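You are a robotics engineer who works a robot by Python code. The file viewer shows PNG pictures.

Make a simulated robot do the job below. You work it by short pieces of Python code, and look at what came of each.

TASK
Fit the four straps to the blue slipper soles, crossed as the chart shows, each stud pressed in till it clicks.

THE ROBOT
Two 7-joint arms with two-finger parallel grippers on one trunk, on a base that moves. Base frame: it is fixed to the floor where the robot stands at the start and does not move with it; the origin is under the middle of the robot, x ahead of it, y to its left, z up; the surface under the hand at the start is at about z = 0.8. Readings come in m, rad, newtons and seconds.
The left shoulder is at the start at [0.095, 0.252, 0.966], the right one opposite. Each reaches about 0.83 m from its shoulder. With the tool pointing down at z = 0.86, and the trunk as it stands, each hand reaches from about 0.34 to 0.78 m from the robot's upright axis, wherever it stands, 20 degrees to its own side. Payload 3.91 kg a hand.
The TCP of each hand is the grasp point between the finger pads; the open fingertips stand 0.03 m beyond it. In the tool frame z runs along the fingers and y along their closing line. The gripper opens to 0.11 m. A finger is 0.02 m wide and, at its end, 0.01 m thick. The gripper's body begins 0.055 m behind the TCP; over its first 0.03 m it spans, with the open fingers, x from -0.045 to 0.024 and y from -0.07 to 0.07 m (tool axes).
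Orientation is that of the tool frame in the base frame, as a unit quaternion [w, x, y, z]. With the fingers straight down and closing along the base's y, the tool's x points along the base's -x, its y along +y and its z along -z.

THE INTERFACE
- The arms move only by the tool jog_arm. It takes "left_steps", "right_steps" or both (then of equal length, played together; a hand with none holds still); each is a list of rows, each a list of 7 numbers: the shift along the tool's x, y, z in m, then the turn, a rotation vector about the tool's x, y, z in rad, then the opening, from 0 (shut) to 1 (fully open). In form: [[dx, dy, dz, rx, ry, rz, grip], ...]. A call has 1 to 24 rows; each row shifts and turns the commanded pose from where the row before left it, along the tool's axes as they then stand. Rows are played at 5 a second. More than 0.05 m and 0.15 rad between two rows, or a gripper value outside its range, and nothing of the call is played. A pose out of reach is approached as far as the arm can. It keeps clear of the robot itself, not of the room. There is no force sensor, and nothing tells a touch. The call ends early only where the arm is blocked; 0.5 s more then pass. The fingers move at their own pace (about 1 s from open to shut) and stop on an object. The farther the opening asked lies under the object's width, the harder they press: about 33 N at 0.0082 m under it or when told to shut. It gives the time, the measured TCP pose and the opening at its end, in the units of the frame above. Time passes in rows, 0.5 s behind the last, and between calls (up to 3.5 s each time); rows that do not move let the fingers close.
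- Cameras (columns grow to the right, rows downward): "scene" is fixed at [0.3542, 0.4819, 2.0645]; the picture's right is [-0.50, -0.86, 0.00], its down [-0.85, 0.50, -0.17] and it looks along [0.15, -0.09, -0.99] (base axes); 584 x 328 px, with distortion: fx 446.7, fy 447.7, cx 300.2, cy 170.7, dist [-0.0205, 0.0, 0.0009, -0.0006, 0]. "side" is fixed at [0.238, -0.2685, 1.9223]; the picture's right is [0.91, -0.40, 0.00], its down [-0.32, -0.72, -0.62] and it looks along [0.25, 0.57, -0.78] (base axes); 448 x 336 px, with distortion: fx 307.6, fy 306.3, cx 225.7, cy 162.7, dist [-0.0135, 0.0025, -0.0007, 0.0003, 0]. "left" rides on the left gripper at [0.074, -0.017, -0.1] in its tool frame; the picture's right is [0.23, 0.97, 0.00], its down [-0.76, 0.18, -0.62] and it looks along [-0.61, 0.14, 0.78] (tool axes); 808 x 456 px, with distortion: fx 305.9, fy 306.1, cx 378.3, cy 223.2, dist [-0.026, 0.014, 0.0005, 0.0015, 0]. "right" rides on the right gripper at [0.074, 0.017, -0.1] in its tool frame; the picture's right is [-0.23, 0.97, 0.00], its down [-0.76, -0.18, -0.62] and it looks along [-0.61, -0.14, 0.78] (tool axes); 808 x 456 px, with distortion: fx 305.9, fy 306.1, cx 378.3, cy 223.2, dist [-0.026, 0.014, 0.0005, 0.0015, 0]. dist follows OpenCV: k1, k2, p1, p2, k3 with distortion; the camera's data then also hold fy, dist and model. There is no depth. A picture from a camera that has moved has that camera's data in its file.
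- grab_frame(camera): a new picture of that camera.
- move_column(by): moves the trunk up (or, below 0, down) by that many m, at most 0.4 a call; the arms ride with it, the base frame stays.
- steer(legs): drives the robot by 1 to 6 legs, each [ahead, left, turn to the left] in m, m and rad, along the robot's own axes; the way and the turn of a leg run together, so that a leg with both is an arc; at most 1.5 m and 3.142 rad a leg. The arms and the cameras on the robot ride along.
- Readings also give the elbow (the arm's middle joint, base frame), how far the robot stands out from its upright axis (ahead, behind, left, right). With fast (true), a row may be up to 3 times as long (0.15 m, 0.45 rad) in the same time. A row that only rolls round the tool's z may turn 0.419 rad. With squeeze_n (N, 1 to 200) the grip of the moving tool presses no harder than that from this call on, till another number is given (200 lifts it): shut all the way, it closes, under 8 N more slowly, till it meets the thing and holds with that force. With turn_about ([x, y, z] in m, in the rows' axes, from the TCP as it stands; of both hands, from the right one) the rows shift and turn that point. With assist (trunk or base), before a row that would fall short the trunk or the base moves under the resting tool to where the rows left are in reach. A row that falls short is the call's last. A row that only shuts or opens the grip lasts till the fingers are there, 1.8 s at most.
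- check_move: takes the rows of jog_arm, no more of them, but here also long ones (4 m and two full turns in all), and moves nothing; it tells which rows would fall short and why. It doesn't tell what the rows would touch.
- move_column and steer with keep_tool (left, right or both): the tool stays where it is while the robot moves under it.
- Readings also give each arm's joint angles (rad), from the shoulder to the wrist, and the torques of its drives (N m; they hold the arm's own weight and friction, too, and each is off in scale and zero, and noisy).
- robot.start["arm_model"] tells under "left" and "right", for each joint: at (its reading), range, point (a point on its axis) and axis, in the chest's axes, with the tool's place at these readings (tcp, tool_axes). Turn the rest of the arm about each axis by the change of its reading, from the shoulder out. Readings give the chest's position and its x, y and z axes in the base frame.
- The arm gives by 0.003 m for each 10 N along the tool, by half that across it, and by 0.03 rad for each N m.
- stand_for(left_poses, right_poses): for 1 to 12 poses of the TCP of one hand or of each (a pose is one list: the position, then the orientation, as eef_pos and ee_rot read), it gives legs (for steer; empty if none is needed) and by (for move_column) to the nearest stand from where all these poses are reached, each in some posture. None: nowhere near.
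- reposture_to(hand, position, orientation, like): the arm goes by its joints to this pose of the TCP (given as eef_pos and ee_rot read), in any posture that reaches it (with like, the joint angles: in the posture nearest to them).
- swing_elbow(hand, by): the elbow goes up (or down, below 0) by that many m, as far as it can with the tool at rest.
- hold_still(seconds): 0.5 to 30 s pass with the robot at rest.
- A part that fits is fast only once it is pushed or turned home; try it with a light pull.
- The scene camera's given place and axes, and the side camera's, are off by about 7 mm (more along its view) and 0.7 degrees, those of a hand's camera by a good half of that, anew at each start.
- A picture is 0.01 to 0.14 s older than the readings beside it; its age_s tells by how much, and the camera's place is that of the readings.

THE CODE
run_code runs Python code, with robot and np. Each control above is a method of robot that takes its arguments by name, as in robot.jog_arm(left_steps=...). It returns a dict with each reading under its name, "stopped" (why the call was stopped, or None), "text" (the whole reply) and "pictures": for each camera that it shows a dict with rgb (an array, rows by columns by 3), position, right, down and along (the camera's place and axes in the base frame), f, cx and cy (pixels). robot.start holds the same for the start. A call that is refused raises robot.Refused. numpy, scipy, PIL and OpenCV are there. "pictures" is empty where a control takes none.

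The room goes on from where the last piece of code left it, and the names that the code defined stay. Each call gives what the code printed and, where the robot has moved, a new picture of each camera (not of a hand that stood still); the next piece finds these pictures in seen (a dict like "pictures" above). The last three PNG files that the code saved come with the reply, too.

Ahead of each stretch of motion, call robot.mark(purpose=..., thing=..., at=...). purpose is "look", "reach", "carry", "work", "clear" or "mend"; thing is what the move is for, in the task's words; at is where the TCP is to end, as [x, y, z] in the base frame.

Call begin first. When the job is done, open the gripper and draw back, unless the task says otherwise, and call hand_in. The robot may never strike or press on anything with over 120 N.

Request:
begin()

```text
The code runs in /workdir/runs/start0.
time_s: 0.0
left_eef_pos: [0.3618, 0.4741, 1.0729]
left_ee_rot: [0.0, 0.0, 1.0, 0.0]
left_opening: 0.1099
left_joint angles: [0.881, 2.098, 0.26, 1.751, 2.208, -1.916, 0.304]
left_joint torques: [6.1, 12.39, 6.2, -4.05, 0.06, -0.04, -0.08]
left_elbow: [0.0855, 0.5344, 1.1417]
right_eef_pos: [0.4978, 0.0007, 1.0499]
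right_ee_rot: [0.001, 0.001, 1.0, -0.001]
right_opening: 0.1097
right_joint angles: [2.615, 0.101, -1.246, 1.281, -1.272, 2.011, -1.829]
right_joint torques: [13.57, 1.11, 5.08, -1.14, -0.02, -0.08, -0.08]
right_elbow: [0.3992, -0.2589, 1.1036]
trunk travel left (down, up): [-0.225, 0.289]
robot x, y, heading: [-0.0005, 0.0006, 0.001]
stands out: [0.544, 0.323, 0.611, 0.331]
chest position: [0.0795, 0.0001, 0.9785]
chest axes: [[0.7927, 0.0, -0.6096], [0.0, 1.0, 0.0], [0.6096, 0.0, 0.7927]]
at 0 s; pictures: scene, right, left, side
```

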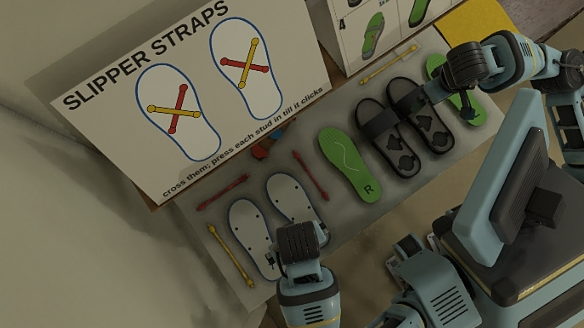

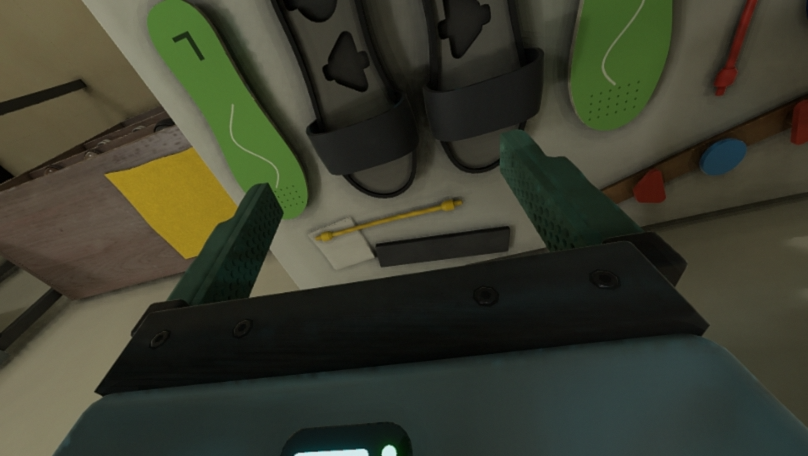

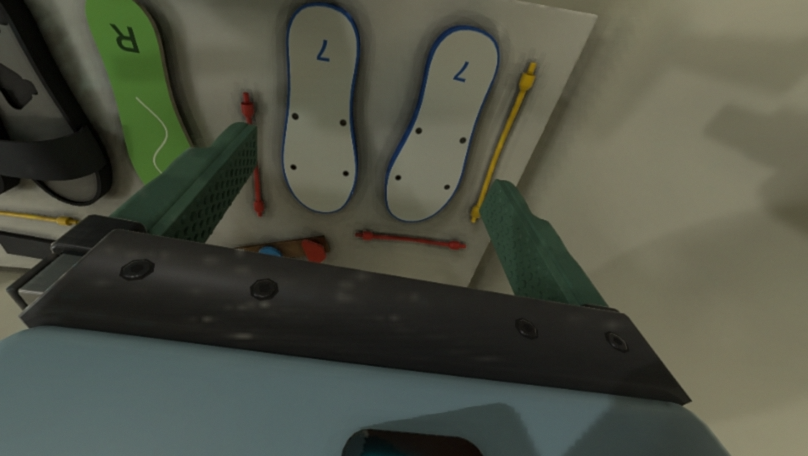

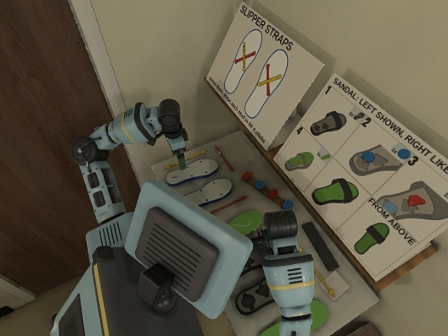

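```python
from PIL import Image
import cv2
P=robot.start['pictures']
for k,v in P.items():
    print(k,{a:(b if a!='rgb' else b.shape) for a,b in v.items()})
print(robot.start.keys())
print(robot.start['arm_model'])
def up(img,box,s,name):
    x0,y0,x1,y1=box
    im=Image.fromarray(img[y0:y1,x0:x1]).resize(((x1-x0)*s,(y1-y0)*s),Image.BICUBIC)
    im.save(name)
up(P['scene']['rgb'],(30,0,350,210),4,'a.png')
up(P['scene']['rgb'],(170,110,390,310),5,'b.png')
up(P['left']['rgb'],(220,0,580,290),4,'c.png')
```

```text
scene {'position': array([0.3542, 0.4819, 2.0645]), 'right': array([-0.5032, -0.8642,  0.    ]), 'down': array([-0.8517,  0.4959, -0.1696]), 'along': array([ 0.1465, -0.0853, -0.9855]), 'f': 446.7, 'cx': 300.2, 'cy': 170.7, 'fy': 447.7, 'dist': array([-0.0205,  0.    ,  0.0009, -0.0006,  0.    ]), 'model': 'radial', 'age_s': 0.034, 'rgb': (328, 584, 3)}
right {'position': array([0.4247, 0.0164, 1.1505]), 'right': array([ 0.2264,  0.974 , -0.0014]), 'down': array([ 0.7622, -0.1763,  0.6228]), 'along': array([ 0.6064, -0.142 , -0.7823]), 'f': 305.9, 'cx': 378.3, 'cy': 223.2, 'fy': 306.1, 'dist': array([-0.026 ,  0.014 ,  0.0005,  0.0015,  0.    ]), 'model': 'radial', 'age_s': 0.044, 'rgb': (456, 808, 3)}
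left {'position': array([0.289 , 0.4566, 1.1742]), 'right': array([-2.271e-01,  9.739e-01,  2.000e-04]), 'down': array([0.7621, 0.1776, 0.6226]), 'along': array([ 0.6063,  0.1416, -0.7825]), 'f': 305.9, 'cx': 378.3, 'cy': 223.2, 'fy': 306.1, 'dist': array([-0.026 ,  0.014 ,  0.0005,  0.0015,  0.    ]), 'model': 'radial', 'age_s': 0.044, 'rgb': (456, 808, 3)}
side {'position': array([ 0.238 , -0.2685,  1.9223]), 'right': array([ 0.9145, -0.4046,  0.    ]), 'down': array([-0.3168, -0.716 , -0.6221]), 'along': array([ 0.2517,  0.5689, -0.7829]), 'f': 307.6, 'cx': 225.7, 'cy': 162.7, 'fy': 306.3, 'dist': array([-0.0135,  0.0025, -0.0007,  0.0003,  0.    ]), 'model': 'radial', 'age_s': 0.089, 'rgb': (336, 448, 3)}
dict_keys(['stopped', 'text', 'time_s', 'left_eef_pos', 'left_ee_rot', 'left_opening', 'left_joint angles', 'left_joint torques', 'left_elbow', 'right_eef_pos', 'right_ee_rot', 'right_opening', 'right_joint angles', 'right_joint torques', 'right_elbow', 'trunk travel left (down, up)', 'robot x, y, heading', 'stands out', 'chest position', 'chest axes', 'pictures', 'arm_model'])
{'left': {'at': [0.88209, 2.09823, 0.25953, 1.75039, 2.20784, -1.91602, 0.30421], 'range': [[-1.15192, 2.96706], [-0.40143, 2.56563], [-2.56563, 2.56563], [0.03491, 2.51327], [-2.86234, 2.86234], [-2.00713, 2.00713], [-3.00197, 3.00197]], 'point': [[0.02, 0.182, 0.0], [0.02, 0.252, 0.0], [-0.0188, 0.3383, 0.0319], [-0.096, 0.5357, 0.1331], [-0.0555, 0.5328, 0.2275], [0.0501, 0.4741, 0.3979], [0.0836, 0.4741, 0.3543]], 'axis': [[0.0, -1.0, 0.0], [0.6355, 0.0, 0.7721], [0.3886, -0.8641, -0.3199], [0.8079, 0.4865, -0.3326], [-0.5053, 0.2814, -0.8158], [-0.2368, -0.9543, -0.1825], [-0.6099, -0.0003, 0.7925]], 'slides': [False, False, False, False, False, False, False], 'tcp': [0.166, 0.4741, 0.2473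], 'tool_axes': [[-0.7925, -0.0006, -0.6099], [-0.0007, 1.0, -0.0002], [0.6099, 0.0003, -0.7925]]}, 'right': {'at': [2.6145, 0.10123, -1.24582, 1.28194, -1.27269, 2.00992, -1.82945], 'range': [[-1.15192, 2.96706], [-0.40143, 2.56563], [-2.56563, 2.56563], [0.03491, 2.51327], [-2.86234, 2.86234], [-2.00713, 2.00713], [-3.00197, 3.00197]], 'point': [[0.02, -0.182, 0.0], [0.02, -0.252, 0.0], [0.07, -0.2621, 0.0858], [0.1797, -0.2573, 0.2934], [0.1886, -0.1823, 0.3631], [0.1728, 0.0005, 0.463], [0.2063, 0.0005, 0.4194]], 'axis': [[0.0, -1.0, 0.0], [0.8642, 0.0, -0.5031], [0.5005, -0.101, 0.8598], [-0.8352, -0.3177, 0.4489], [-0.0758, 0.8749, 0.4782], [-0.766, 0.256, -0.5897], [0.61, 0.0, -0.7924]], 'slides': [False, False, False, False, False, False, False], 'tcp': [0.2887, 0.0005, 0.3125], 'tool_axes': [[-0.7924, 0.0002, -0.61], [0.0001, 1.0, 0.0001], [0.61, 0.0, -0.7924]]}}
at 0 s; pictures: a.png, b.png, c.png
```

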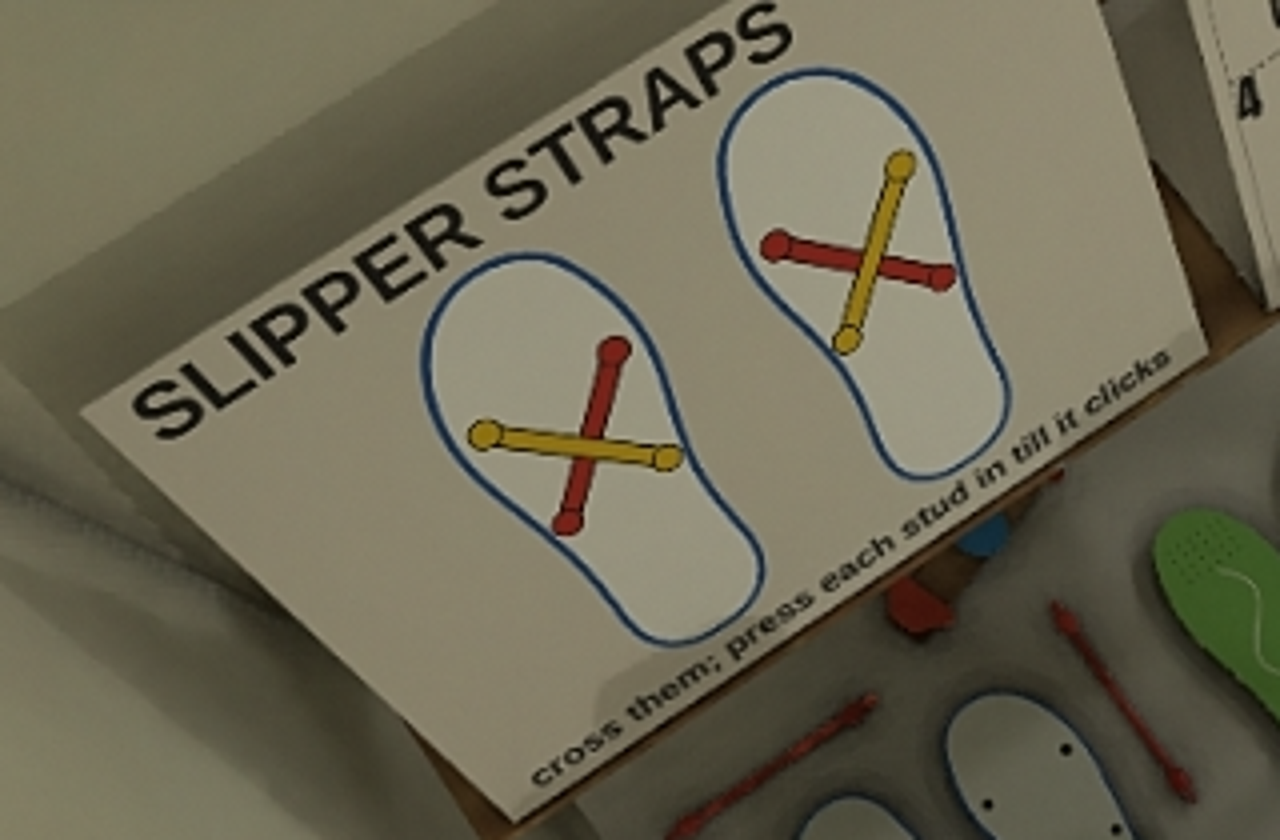

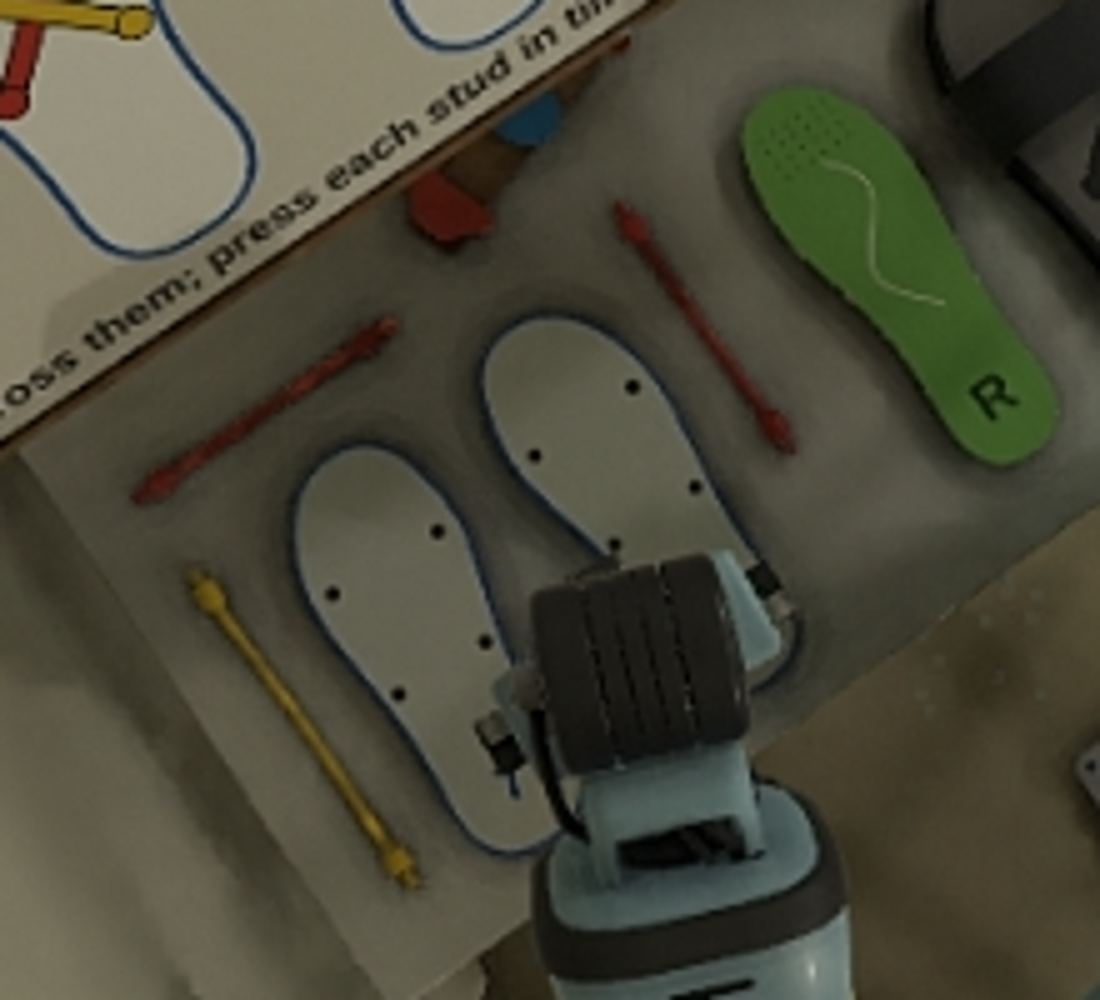

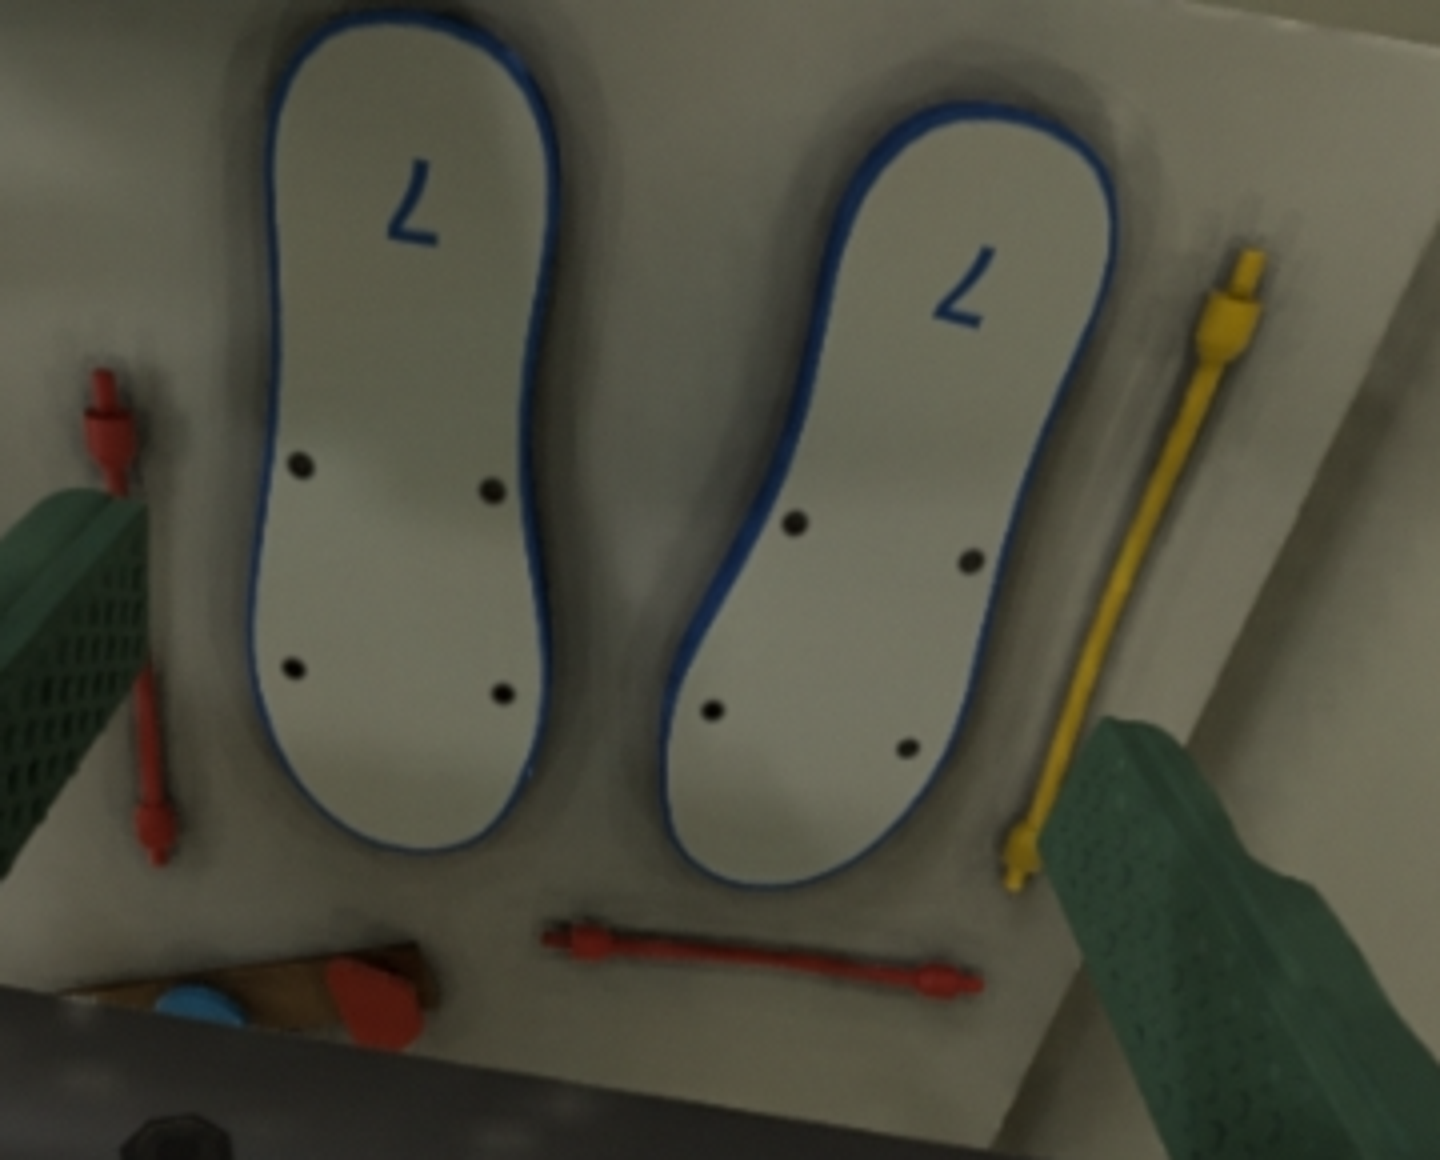

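```python
from scipy.spatial.transform import Rotation as Rot
np.set_printoptions(precision=4,suppress=True,linewidth=150)
def K(c): return np.array([[c['f'],0,c['cx']],[0,c.get('fy',c['f']),c['cy']],[0,0,1.]])
def camR(c):
    M=np.array([c['right'],c['down'],c['along']],float).T
    U,_,V=np.linalg.svd(M); return U@V
def ray(c,uv):
    p=cv2.undistortPoints(np.array([[uv]],float),K(c),np.array(c['dist'],float))[0,0]
    d=camR(c)@np.array([p[0],p[1],1.]); return d/np.linalg.norm(d)
def onz(c,uv,z):
    d=ray(c,uv);o=np.array(c['position'],float); return o+d*(z-o[2])/d[2]
def proj(c,X):
    X=np.atleast_2d(np.array(X,float))
    Y=(X-np.array(c['position']))@camR(c)
    return cv2.projectPoints(Y,np.zeros(3),np.zeros(3),K(c),np.array(c['dist'],float))[0][:,0]
def tri(obs):
    A=np.zeros((3,3));b=np.zeros(3)
    for c,uv in obs:
        d=ray(c,uv);M=np.eye(3)-np.outer(d,d);A+=M;b+=M@np.array(c['position'])
    X=np.linalg.solve(A,b)
    return X,[np.linalg.norm(np.cross(X-c['position'],ray(c,uv))) for c,uv in obs]
def ortho(c,z,xr,yr,res,name=None):
    xs=np.arange(xr[1],xr[0],-res);ys=np.arange(yr[1],yr[0],-res)
    X,Y=np.meshgrid(xs,ys,indexing='ij')
    uv=proj(c,np.stack([X.ravel(),Y.ravel(),np.full(X.size,z)],1)).reshape(*X.shape,2).astype(np.float32)
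    im=cv2.remap(c['rgb'],uv[...,0],uv[...,1],cv2.INTER_CUBIC)
    if name: Image.fromarray(im).save(name)
    return im
L=P['left'];S=P['scene'];Rr=P['right'];Sd=P['side']
def c2(x,y): return (220+(x+.5)/4-.5,(y+.5)/4-.5)
def b2(x,y): return (170+(x+.5)/5-.5,110+(y+.5)/5-.5)
pairs={'R_fr':((293,668),(632,386)),'R_fl':((502,693),(534,455)),'R_rr':((301,465),(695,487)),'R_rl':((492,491),(615,544)),
'L_fr':((712,710),(437,531)),'L_fl':((907,748),(333,594)),'L_rr':((795,523),(485,641)),'L_rl':((971,561),(398,693)),
'y_near':((1228,325),(399,862)),'y_far':((1022,850),(209,597)),'r1_near':((110,438),(772,424)),'r1_far':((156,825),(633,226)),'r2_r':((590,941),(372,337)),'r2_l':((940,981),(160,484))}
for k,(a,b) in pairs.items():
    X,e=tri([(L,c2(*a)),(S,b2(*b))]); print(k,X,np.array(e),onz(L,c2(*a),0.81),onz(S,b2(*b),0.81))
ortho(S,0.8,(0.2,0.9),(-0.4,0.8),0.001,'a.png')
ortho(L,0.8,(0.2,0.9),(-0.1,0.8),0.001,'b.png')
ortho(Rr,0.8,(0.2,0.9),(-0.4,0.6),0.001,'c.png')
```

```text
R_fr [0.5044 0.3985 0.8116] [0.0086 0.0086] [0.5033 0.3899 0.81  ] [0.5068 0.4068 0.81  ]
R_fl [0.5021 0.4667 0.8006] [0.0074 0.0074] [0.497  0.4593 0.81  ] [0.5008 0.4741 0.81  ]
R_rr [0.4363 0.3968 0.8125] [0.0088 0.0088] [0.4343 0.3881 0.81  ] [0.4396 0.4049 0.81  ]
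R_rl [0.4353 0.452  0.7954] [0.0074 0.0074] [0.4294 0.4451 0.81  ] [0.4346 0.4597 0.81  ]
L_fr [0.4946 0.5381 0.7935] [0.0052 0.0052] [0.4873 0.5299 0.81  ] [0.4911 0.5422 0.81  ]
L_fl [0.4931 0.6085 0.7946] [0.003 0.003] [0.4864 0.5999 0.81  ] [0.4898 0.6095 0.81  ]
L_rr [0.4281 0.5476 0.7772] [0.0035 0.0035] [0.4182 0.5373 0.81  ] [0.4246 0.5489 0.81  ]
L_rl [0.4265 0.6064 0.7816] [0.0012 0.0012] [0.4173 0.5948 0.81  ] [0.4241 0.6046 0.81  ]
y_near [0.3421 0.6536 0.7759] [0.0021 0.0021] [0.3358 0.6375 0.81  ] [0.3443 0.6484 0.81  ]
y_far [0.5277 0.6702 0.7916] [0.0034 0.0034] [0.5182 0.6573 0.81  ] [0.5231 0.6701 0.81  ]
r1_near [0.4425 0.3417 0.8139] [0.0097 0.0097] [0.4387 0.3323 0.81  ] [0.4483 0.3493 0.81  ]
r1_far [0.5842 0.3517 0.8071] [0.0084 0.0084] [0.5794 0.3446 0.81  ] [0.5864 0.36   0.81  ]
r2_r [0.609  0.5168 0.7961] [0.0041 0.0041] [0.598  0.5107 0.81  ] [0.6055 0.5205 0.81  ]
r2_l [0.597  0.6634 0.7953] [0.0034 0.0034] [0.5867 0.6525 0.81  ] [0.5925 0.6641 0.81  ]
at 0 s; pictures: a.png, b.png, c.png
```

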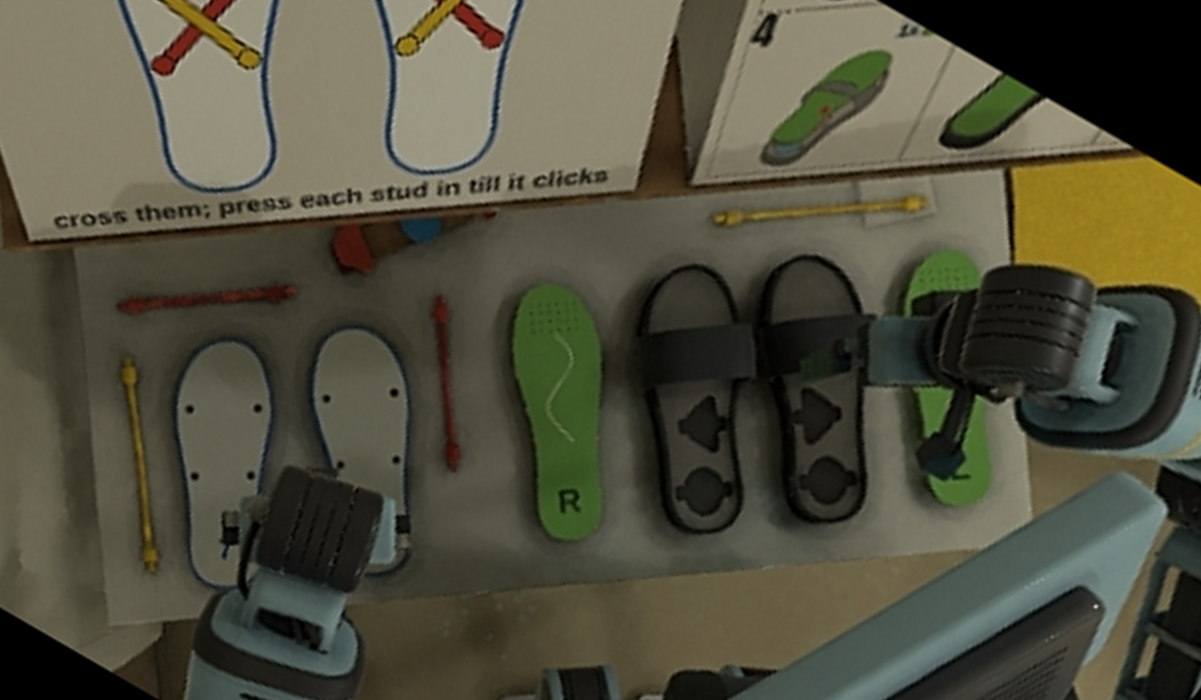

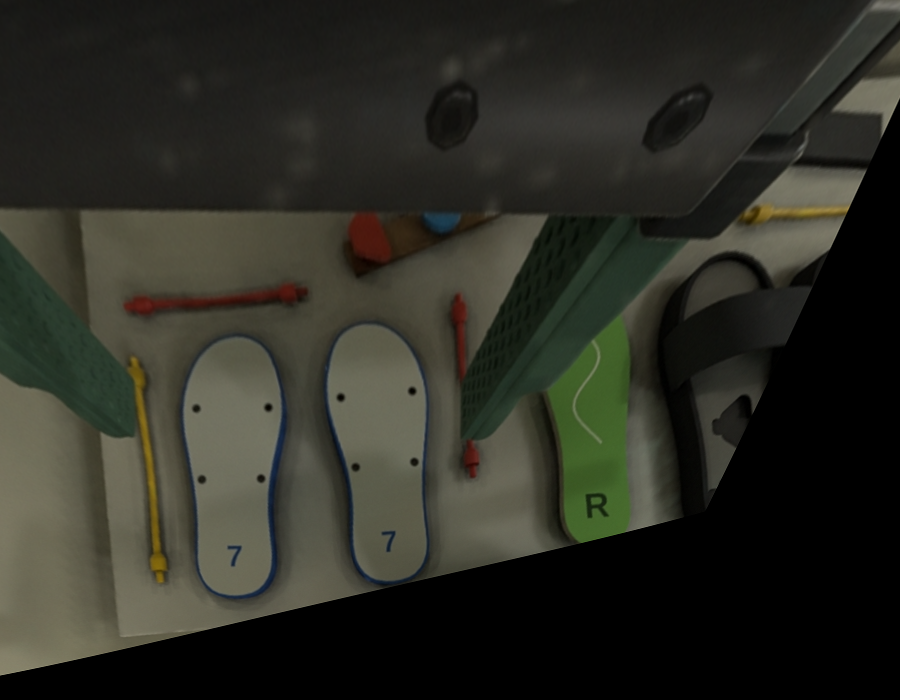

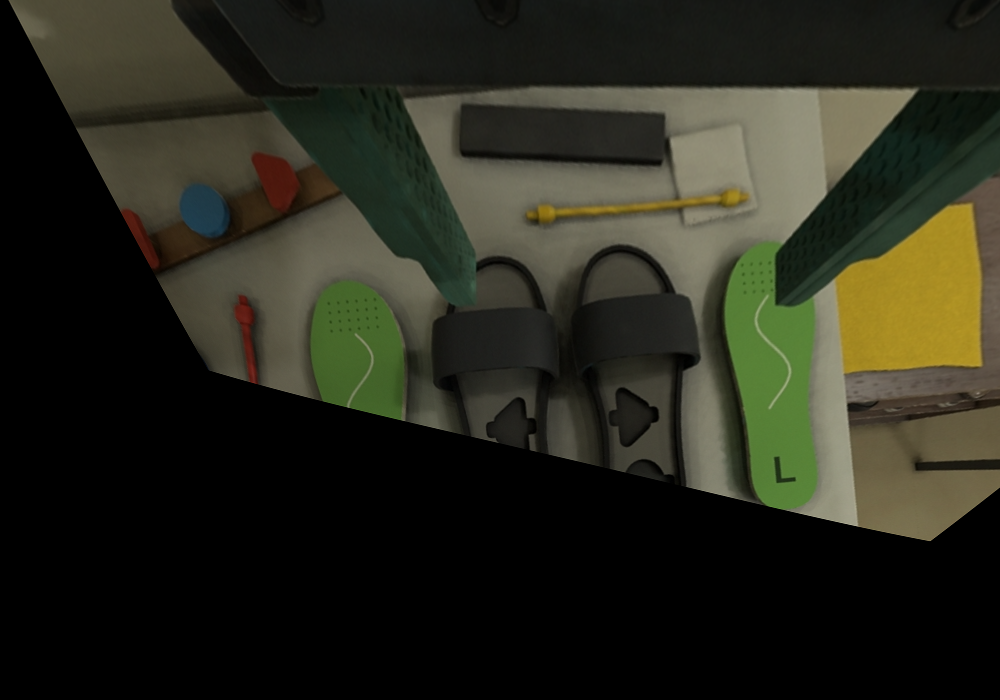

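```python
def upg(img,box,s,name,g=1.0):
    x0,y0,x1,y1=box
    a=(255*(img[y0:y1,x0:x1]/255.)**(1/g)).astype(np.uint8)
    Image.fromarray(a).resize((int((x1-x0)*s),int((y1-y0)*s)),Image.BICUBIC).save(name)
upg(Sd['rgb'],(0,0,448,336),3,'a.png',1.5)
upg(S['rgb'],(0,0,584,328),2.5,'b.png',1.5)
upg(L['rgb'],(0,0,808,456),2,'c.png',1.5)
```

```text
at 0 s; pictures: a.png, b.png, c.png
```

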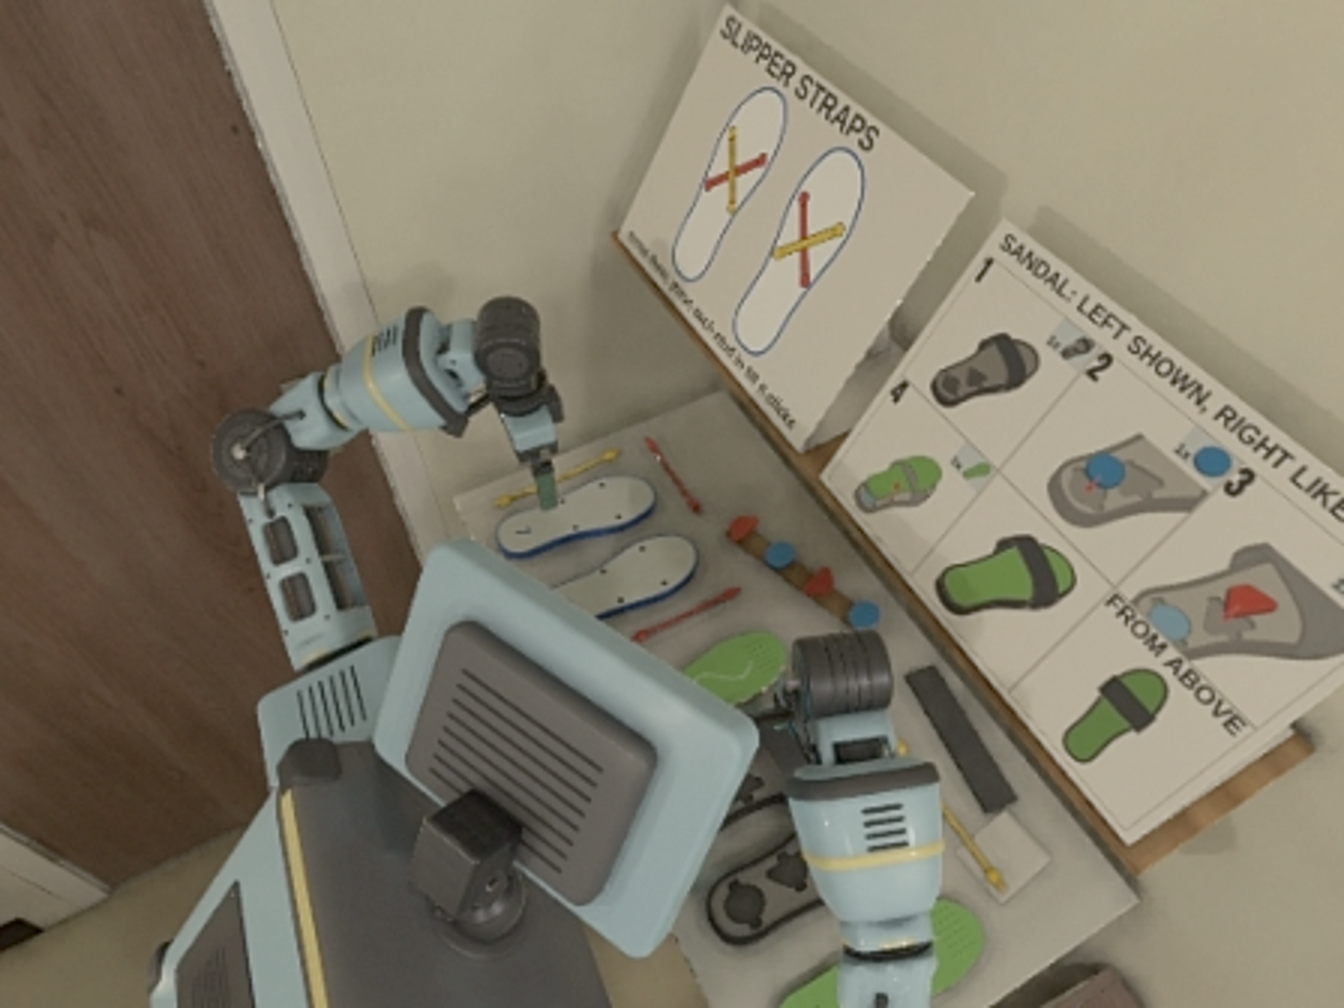

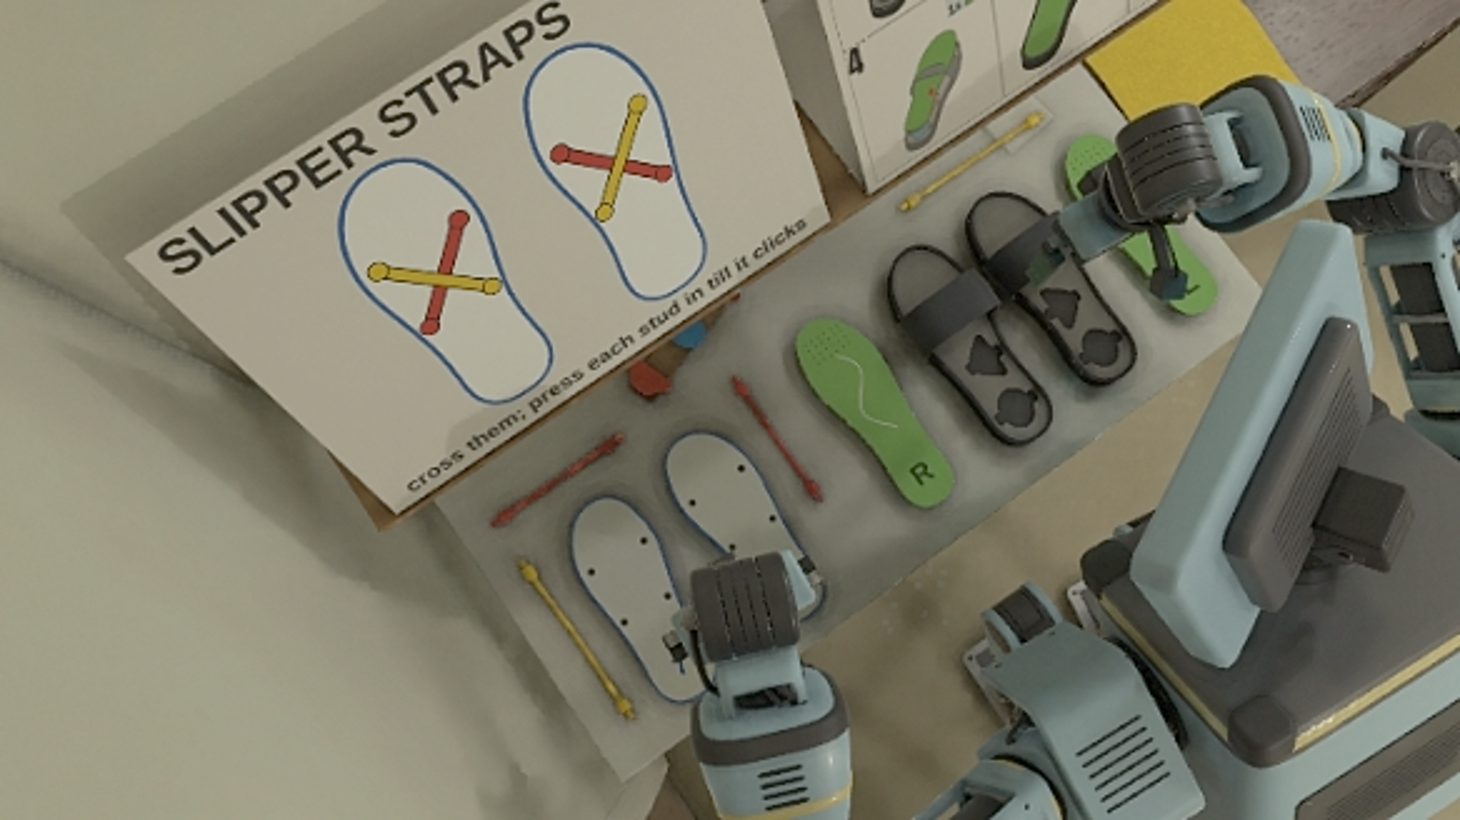

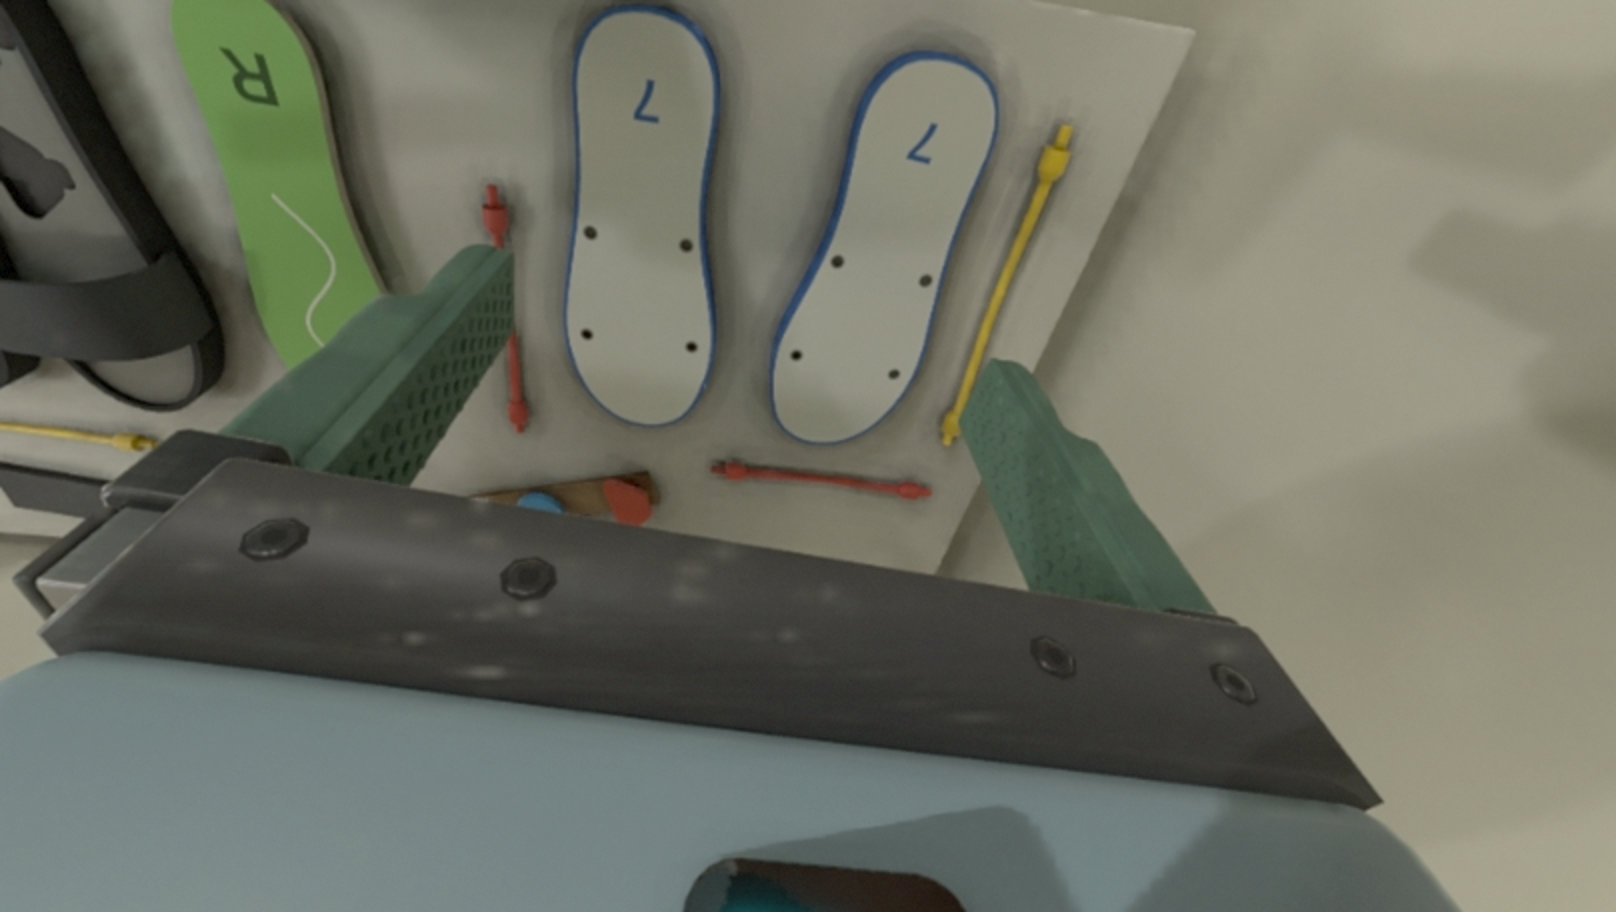

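```python
def s3(x,y): return ((x+.5)/3-.5,(y+.5)/3-.5)
def s25(x,y): return ((x+.5)/2.5-.5,(y+.5)/2.5-.5)
def l2(x,y): return ((x+.5)/2-.5,(y+.5)/2-.5)
for k,a,b in [('ledge L',(613,233),(383,529)),('chart BL',(619,236),(396,514)),('chart BR',(802,451),(830,219)),('chart TL',(727,6),(124,258)),('chart2 BL',(819,476),(868,192)),('table FL',(453,497),(624,782)),('ynear',(506,498),(624,705)),('yfar',(611,456),(528,573)),('r2l',(653,447),(505,518)),('r2r',(694,504),(612,444)),('y2r',(994,878),(1032,122)),('Lfl',(602,484),(591,571)),('Lfr',(616,506),(643,540)),('Rfl',(642,551),(691,502)),('Rfr',(659,575),(741,468))]:
    X,e=tri([(Sd,s3(*a)),(S,s25(*b))]);print(k,X,np.array(e))
print('table FL',tri([(Sd,s3(453,497)),(L,l2(1194,32))]))
for uv in [(720,391),(1137,901),(453,497)]: print('table',onz(Sd,s3(*uv),0.795))
for uv in [(0,882),(110,897),(215,838)]: print('floor/wall',onz(Sd,s3(*uv),0.0))
for uv in [(670,790),(660,815)]: print('floor/wall',onz(S,s25(*uv),0.0))
print(tri([(Sd,s3(994,878)),(Rr,(324,236))]))
print(tri([(Sd,s3(737,592)),(L,c2(158,862))]))
for k,a,b in [('ynear',(506,498),(1228,325)),('yfar',(611,456),(1022,850)),('Lfl',(602,484),(907,748)),('Lfr',(616,506),(712,710)),('Rfl',(642,551),(502,693)),('Rfr',(659,575),(293,668))]:
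    print(k,tri([(Sd,s3(*a)),(L,c2(*b))]))
```

```text
ledge L [0.5663 0.6967 1.1842] [0.005 0.005]
chart BL [0.5698 0.6815 1.1888] [0.0043 0.0043]
chart BR [0.6084 0.2603 1.1865] [0.0058 0.0058]
chart TL [0.719  0.6917 1.4485] [0.0041 0.0041]
chart2 BL [0.6098 0.2221 1.1881] [0.0033 0.0033]
table FL [0.2738 0.6929 0.777 ] [0.0015 0.0015]
ynear [0.3477 0.6511 0.7847] [0.0028 0.0028]
yfar [0.5324 0.6765 0.7711] [0.0031 0.0031]
r2l [0.6034 0.6701 0.767 ] [0.0042 0.0042]
r2r [0.6112 0.5199 0.7864] [0.0025 0.0025]
y2r [ 0.7098 -0.1288  0.7633] [0.0051 0.0051]
Lfl [0.4944 0.6108 0.7919] [0.0018 0.0018]
Lfr [0.4923 0.5416 0.8187] [0.0018 0.0018]
Rfl [0.5061 0.4743 0.7804] [0.0012 0.0012]
Rfr [0.5066 0.4066 0.8096] [0.0001 0.0001]
table FL (array([0.2695, 0.6772, 0.7994]), [np.float64(0.005716504069798678), np.float64(0.005716504069798875)])
table [0.7525 0.7179 0.795 ]
table [ 0.838  -0.2224  0.795 ]
table [0.2747 0.6775 0.795 ]
floor/wall [-0.7927  0.7544  0.    ]
floor/wall [-0.5912  0.6358 -0.    ]
floor/wall [-0.3856  0.6723  0.    ]
floor/wall [0.1696 0.7565 0.    ]
floor/wall [0.1414 0.7929 0.    ]
(array([ 0.701 , -0.1336,  0.7999]), [np.float64(0.0009661265170980065), np.float64(0.0009661265170979701)])
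(array([0.6012, 0.3417, 0.8014]), [np.float64(0.0023849317943997242), np.float64(0.0023849317943998995)])
ynear (array([0.3454, 0.6538, 0.7791]), [np.float64(0.005593437812864722), np.float64(0.0055934378128648)])
yfar (array([0.5346, 0.6712, 0.7806]), [np.float64(0.002416434089299531), np.float64(0.00241643408929973)])
Lfl (array([0.4942, 0.6056, 0.7972]), [np.float64(0.0009426774670334995), np.float64(0.0009426774670335196)])
Lfr (array([0.4863, 0.5307, 0.8254]), [np.float64(0.007216466648786683), np.float64(0.007216466648786536)])
Rfl (array([0.5017, 0.4595, 0.8025]), [np.float64(0.0004436260438677541), np.float64(0.00044362604386768127)])
Rfr (array([0.4987, 0.394 , 0.8259]), [np.float64(0.004377652053401977), np.float64(0.004377652053402153)])
at 0 s; pictures: none, as the robot has not moved
```

```python
BL=np.array([0.5698,0.6815,1.1888]);BR=np.array([0.6084,0.2603,1.1865]);TL=np.array([0.719,0.6917,1.4485])
e1=(BR-BL)/np.linalg.norm(BR-BL);e2=TL-BL;e2-=e1*(e2@e1);e2/=np.linalg.norm(e2)
def rect(c,o,e1,e2,W,H,res):
    a,b=np.meshgrid(np.arange(0,W,res),np.arange(H,0,-res))
    X=o+a[...,None]*e1+b[...,None]*e2
    uv=proj(c,X.reshape(-1,3)).reshape(*a.shape,2).astype(np.float32)
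    return cv2.remap(c['rgb'],uv[...,0],uv[...,1],cv2.INTER_CUBIC)
ch=rect(S,BL,e1,e2,0.43,0.3,0.0004);Image.fromarray(ch).save('a.png')
so=ortho(L,0.812,(0.29,0.6),(0.33,0.68),0.0004,'b.png')
def outline(im,seeds,name):
    f=im.astype(float);blue=cv2.GaussianBlur(f[...,2]-f[...,0],(0,0),1.5)
    m=(blue>-2).astype(np.uint8)
    m=cv2.dilate(m,np.ones((3,3)))
    n,lab=cv2.connectedComponents(1-m,connectivity=4)
    for s in seeds:
        mk=(lab==lab[s[1],s[0]]).astype(np.uint8)
        cs,_=cv2.findContours(mk,cv2.RETR_EXTERNAL,cv2.CHAIN_APPROX_NONE);mk[:]=0;cv2.drawContours(mk,cs,-1,1,-1)
        ys,xs=np.nonzero(mk);print(name,s,len(ys))
        y0,y1=ys.min(),ys.max();out=[]
        for t in [0.02,0.06,0.12,0.2,0.3,0.4,0.5,0.6,0.7,0.8,0.9,0.97]:
            y=int(y0+t*(y1-y0));r=np.nonzero(mk[y])[0];out.append((y,(r.min()+r.max())/2,r.max()-r.min()))
        o=np.array(out);c=o[:,1]-np.interp(o[:,0],[o[4,0],o[-2,0]],[o[4,1],o[-2,1]]); 
        p=np.polyfit([o[4,0],o[-2,0]],[o[4,1],o[-2,1]],1);print(' centre',np.round(o[:,1]-np.polyval(p,o[:,0]),1),'\n width',o[:,2])
outline(ch,[(330,560),(740,560)],'chart')
outline(so,[(300,500),(670,500)],'sole')
```

```text
chart (330, 560) 91920
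 centre [10.8  8.   4.8  2.1  0.  -2.1 -4.2 -4.2 -2.8 -0.9  0.  -0.7] 
 width [ 82. 134. 173. 201. 210. 195. 172. 153. 149. 154. 149. 103.]
chart (740, 560) 91392
 centre [-10.9  -8.6  -5.2  -2.7   0.    1.7   4.3   4.5   3.7   0.8   0.    1.5] 
 width [ 84. 134. 172. 200. 210. 194. 172. 153. 148. 153. 150. 106.]
sole (300, 500) 110797
 centre [12.  10.1  6.4  3.6  0.  -2.6 -4.7 -5.2 -3.3 -0.4  0.  -0.3] 
 width [ 93. 148. 190. 218. 229. 210. 188. 169. 163. 169. 166. 117.]
sole (670, 500) 110121
 centre [-4.  -3.7 -1.4 -0.6  0.   1.2  3.4  5.   4.7  2.9 -0.  -3.7] 
 width [ 92. 149. 190. 218. 228. 211. 186. 168. 162. 169. 164. 116.]
at 0 s; pictures: a.png, b.png
```

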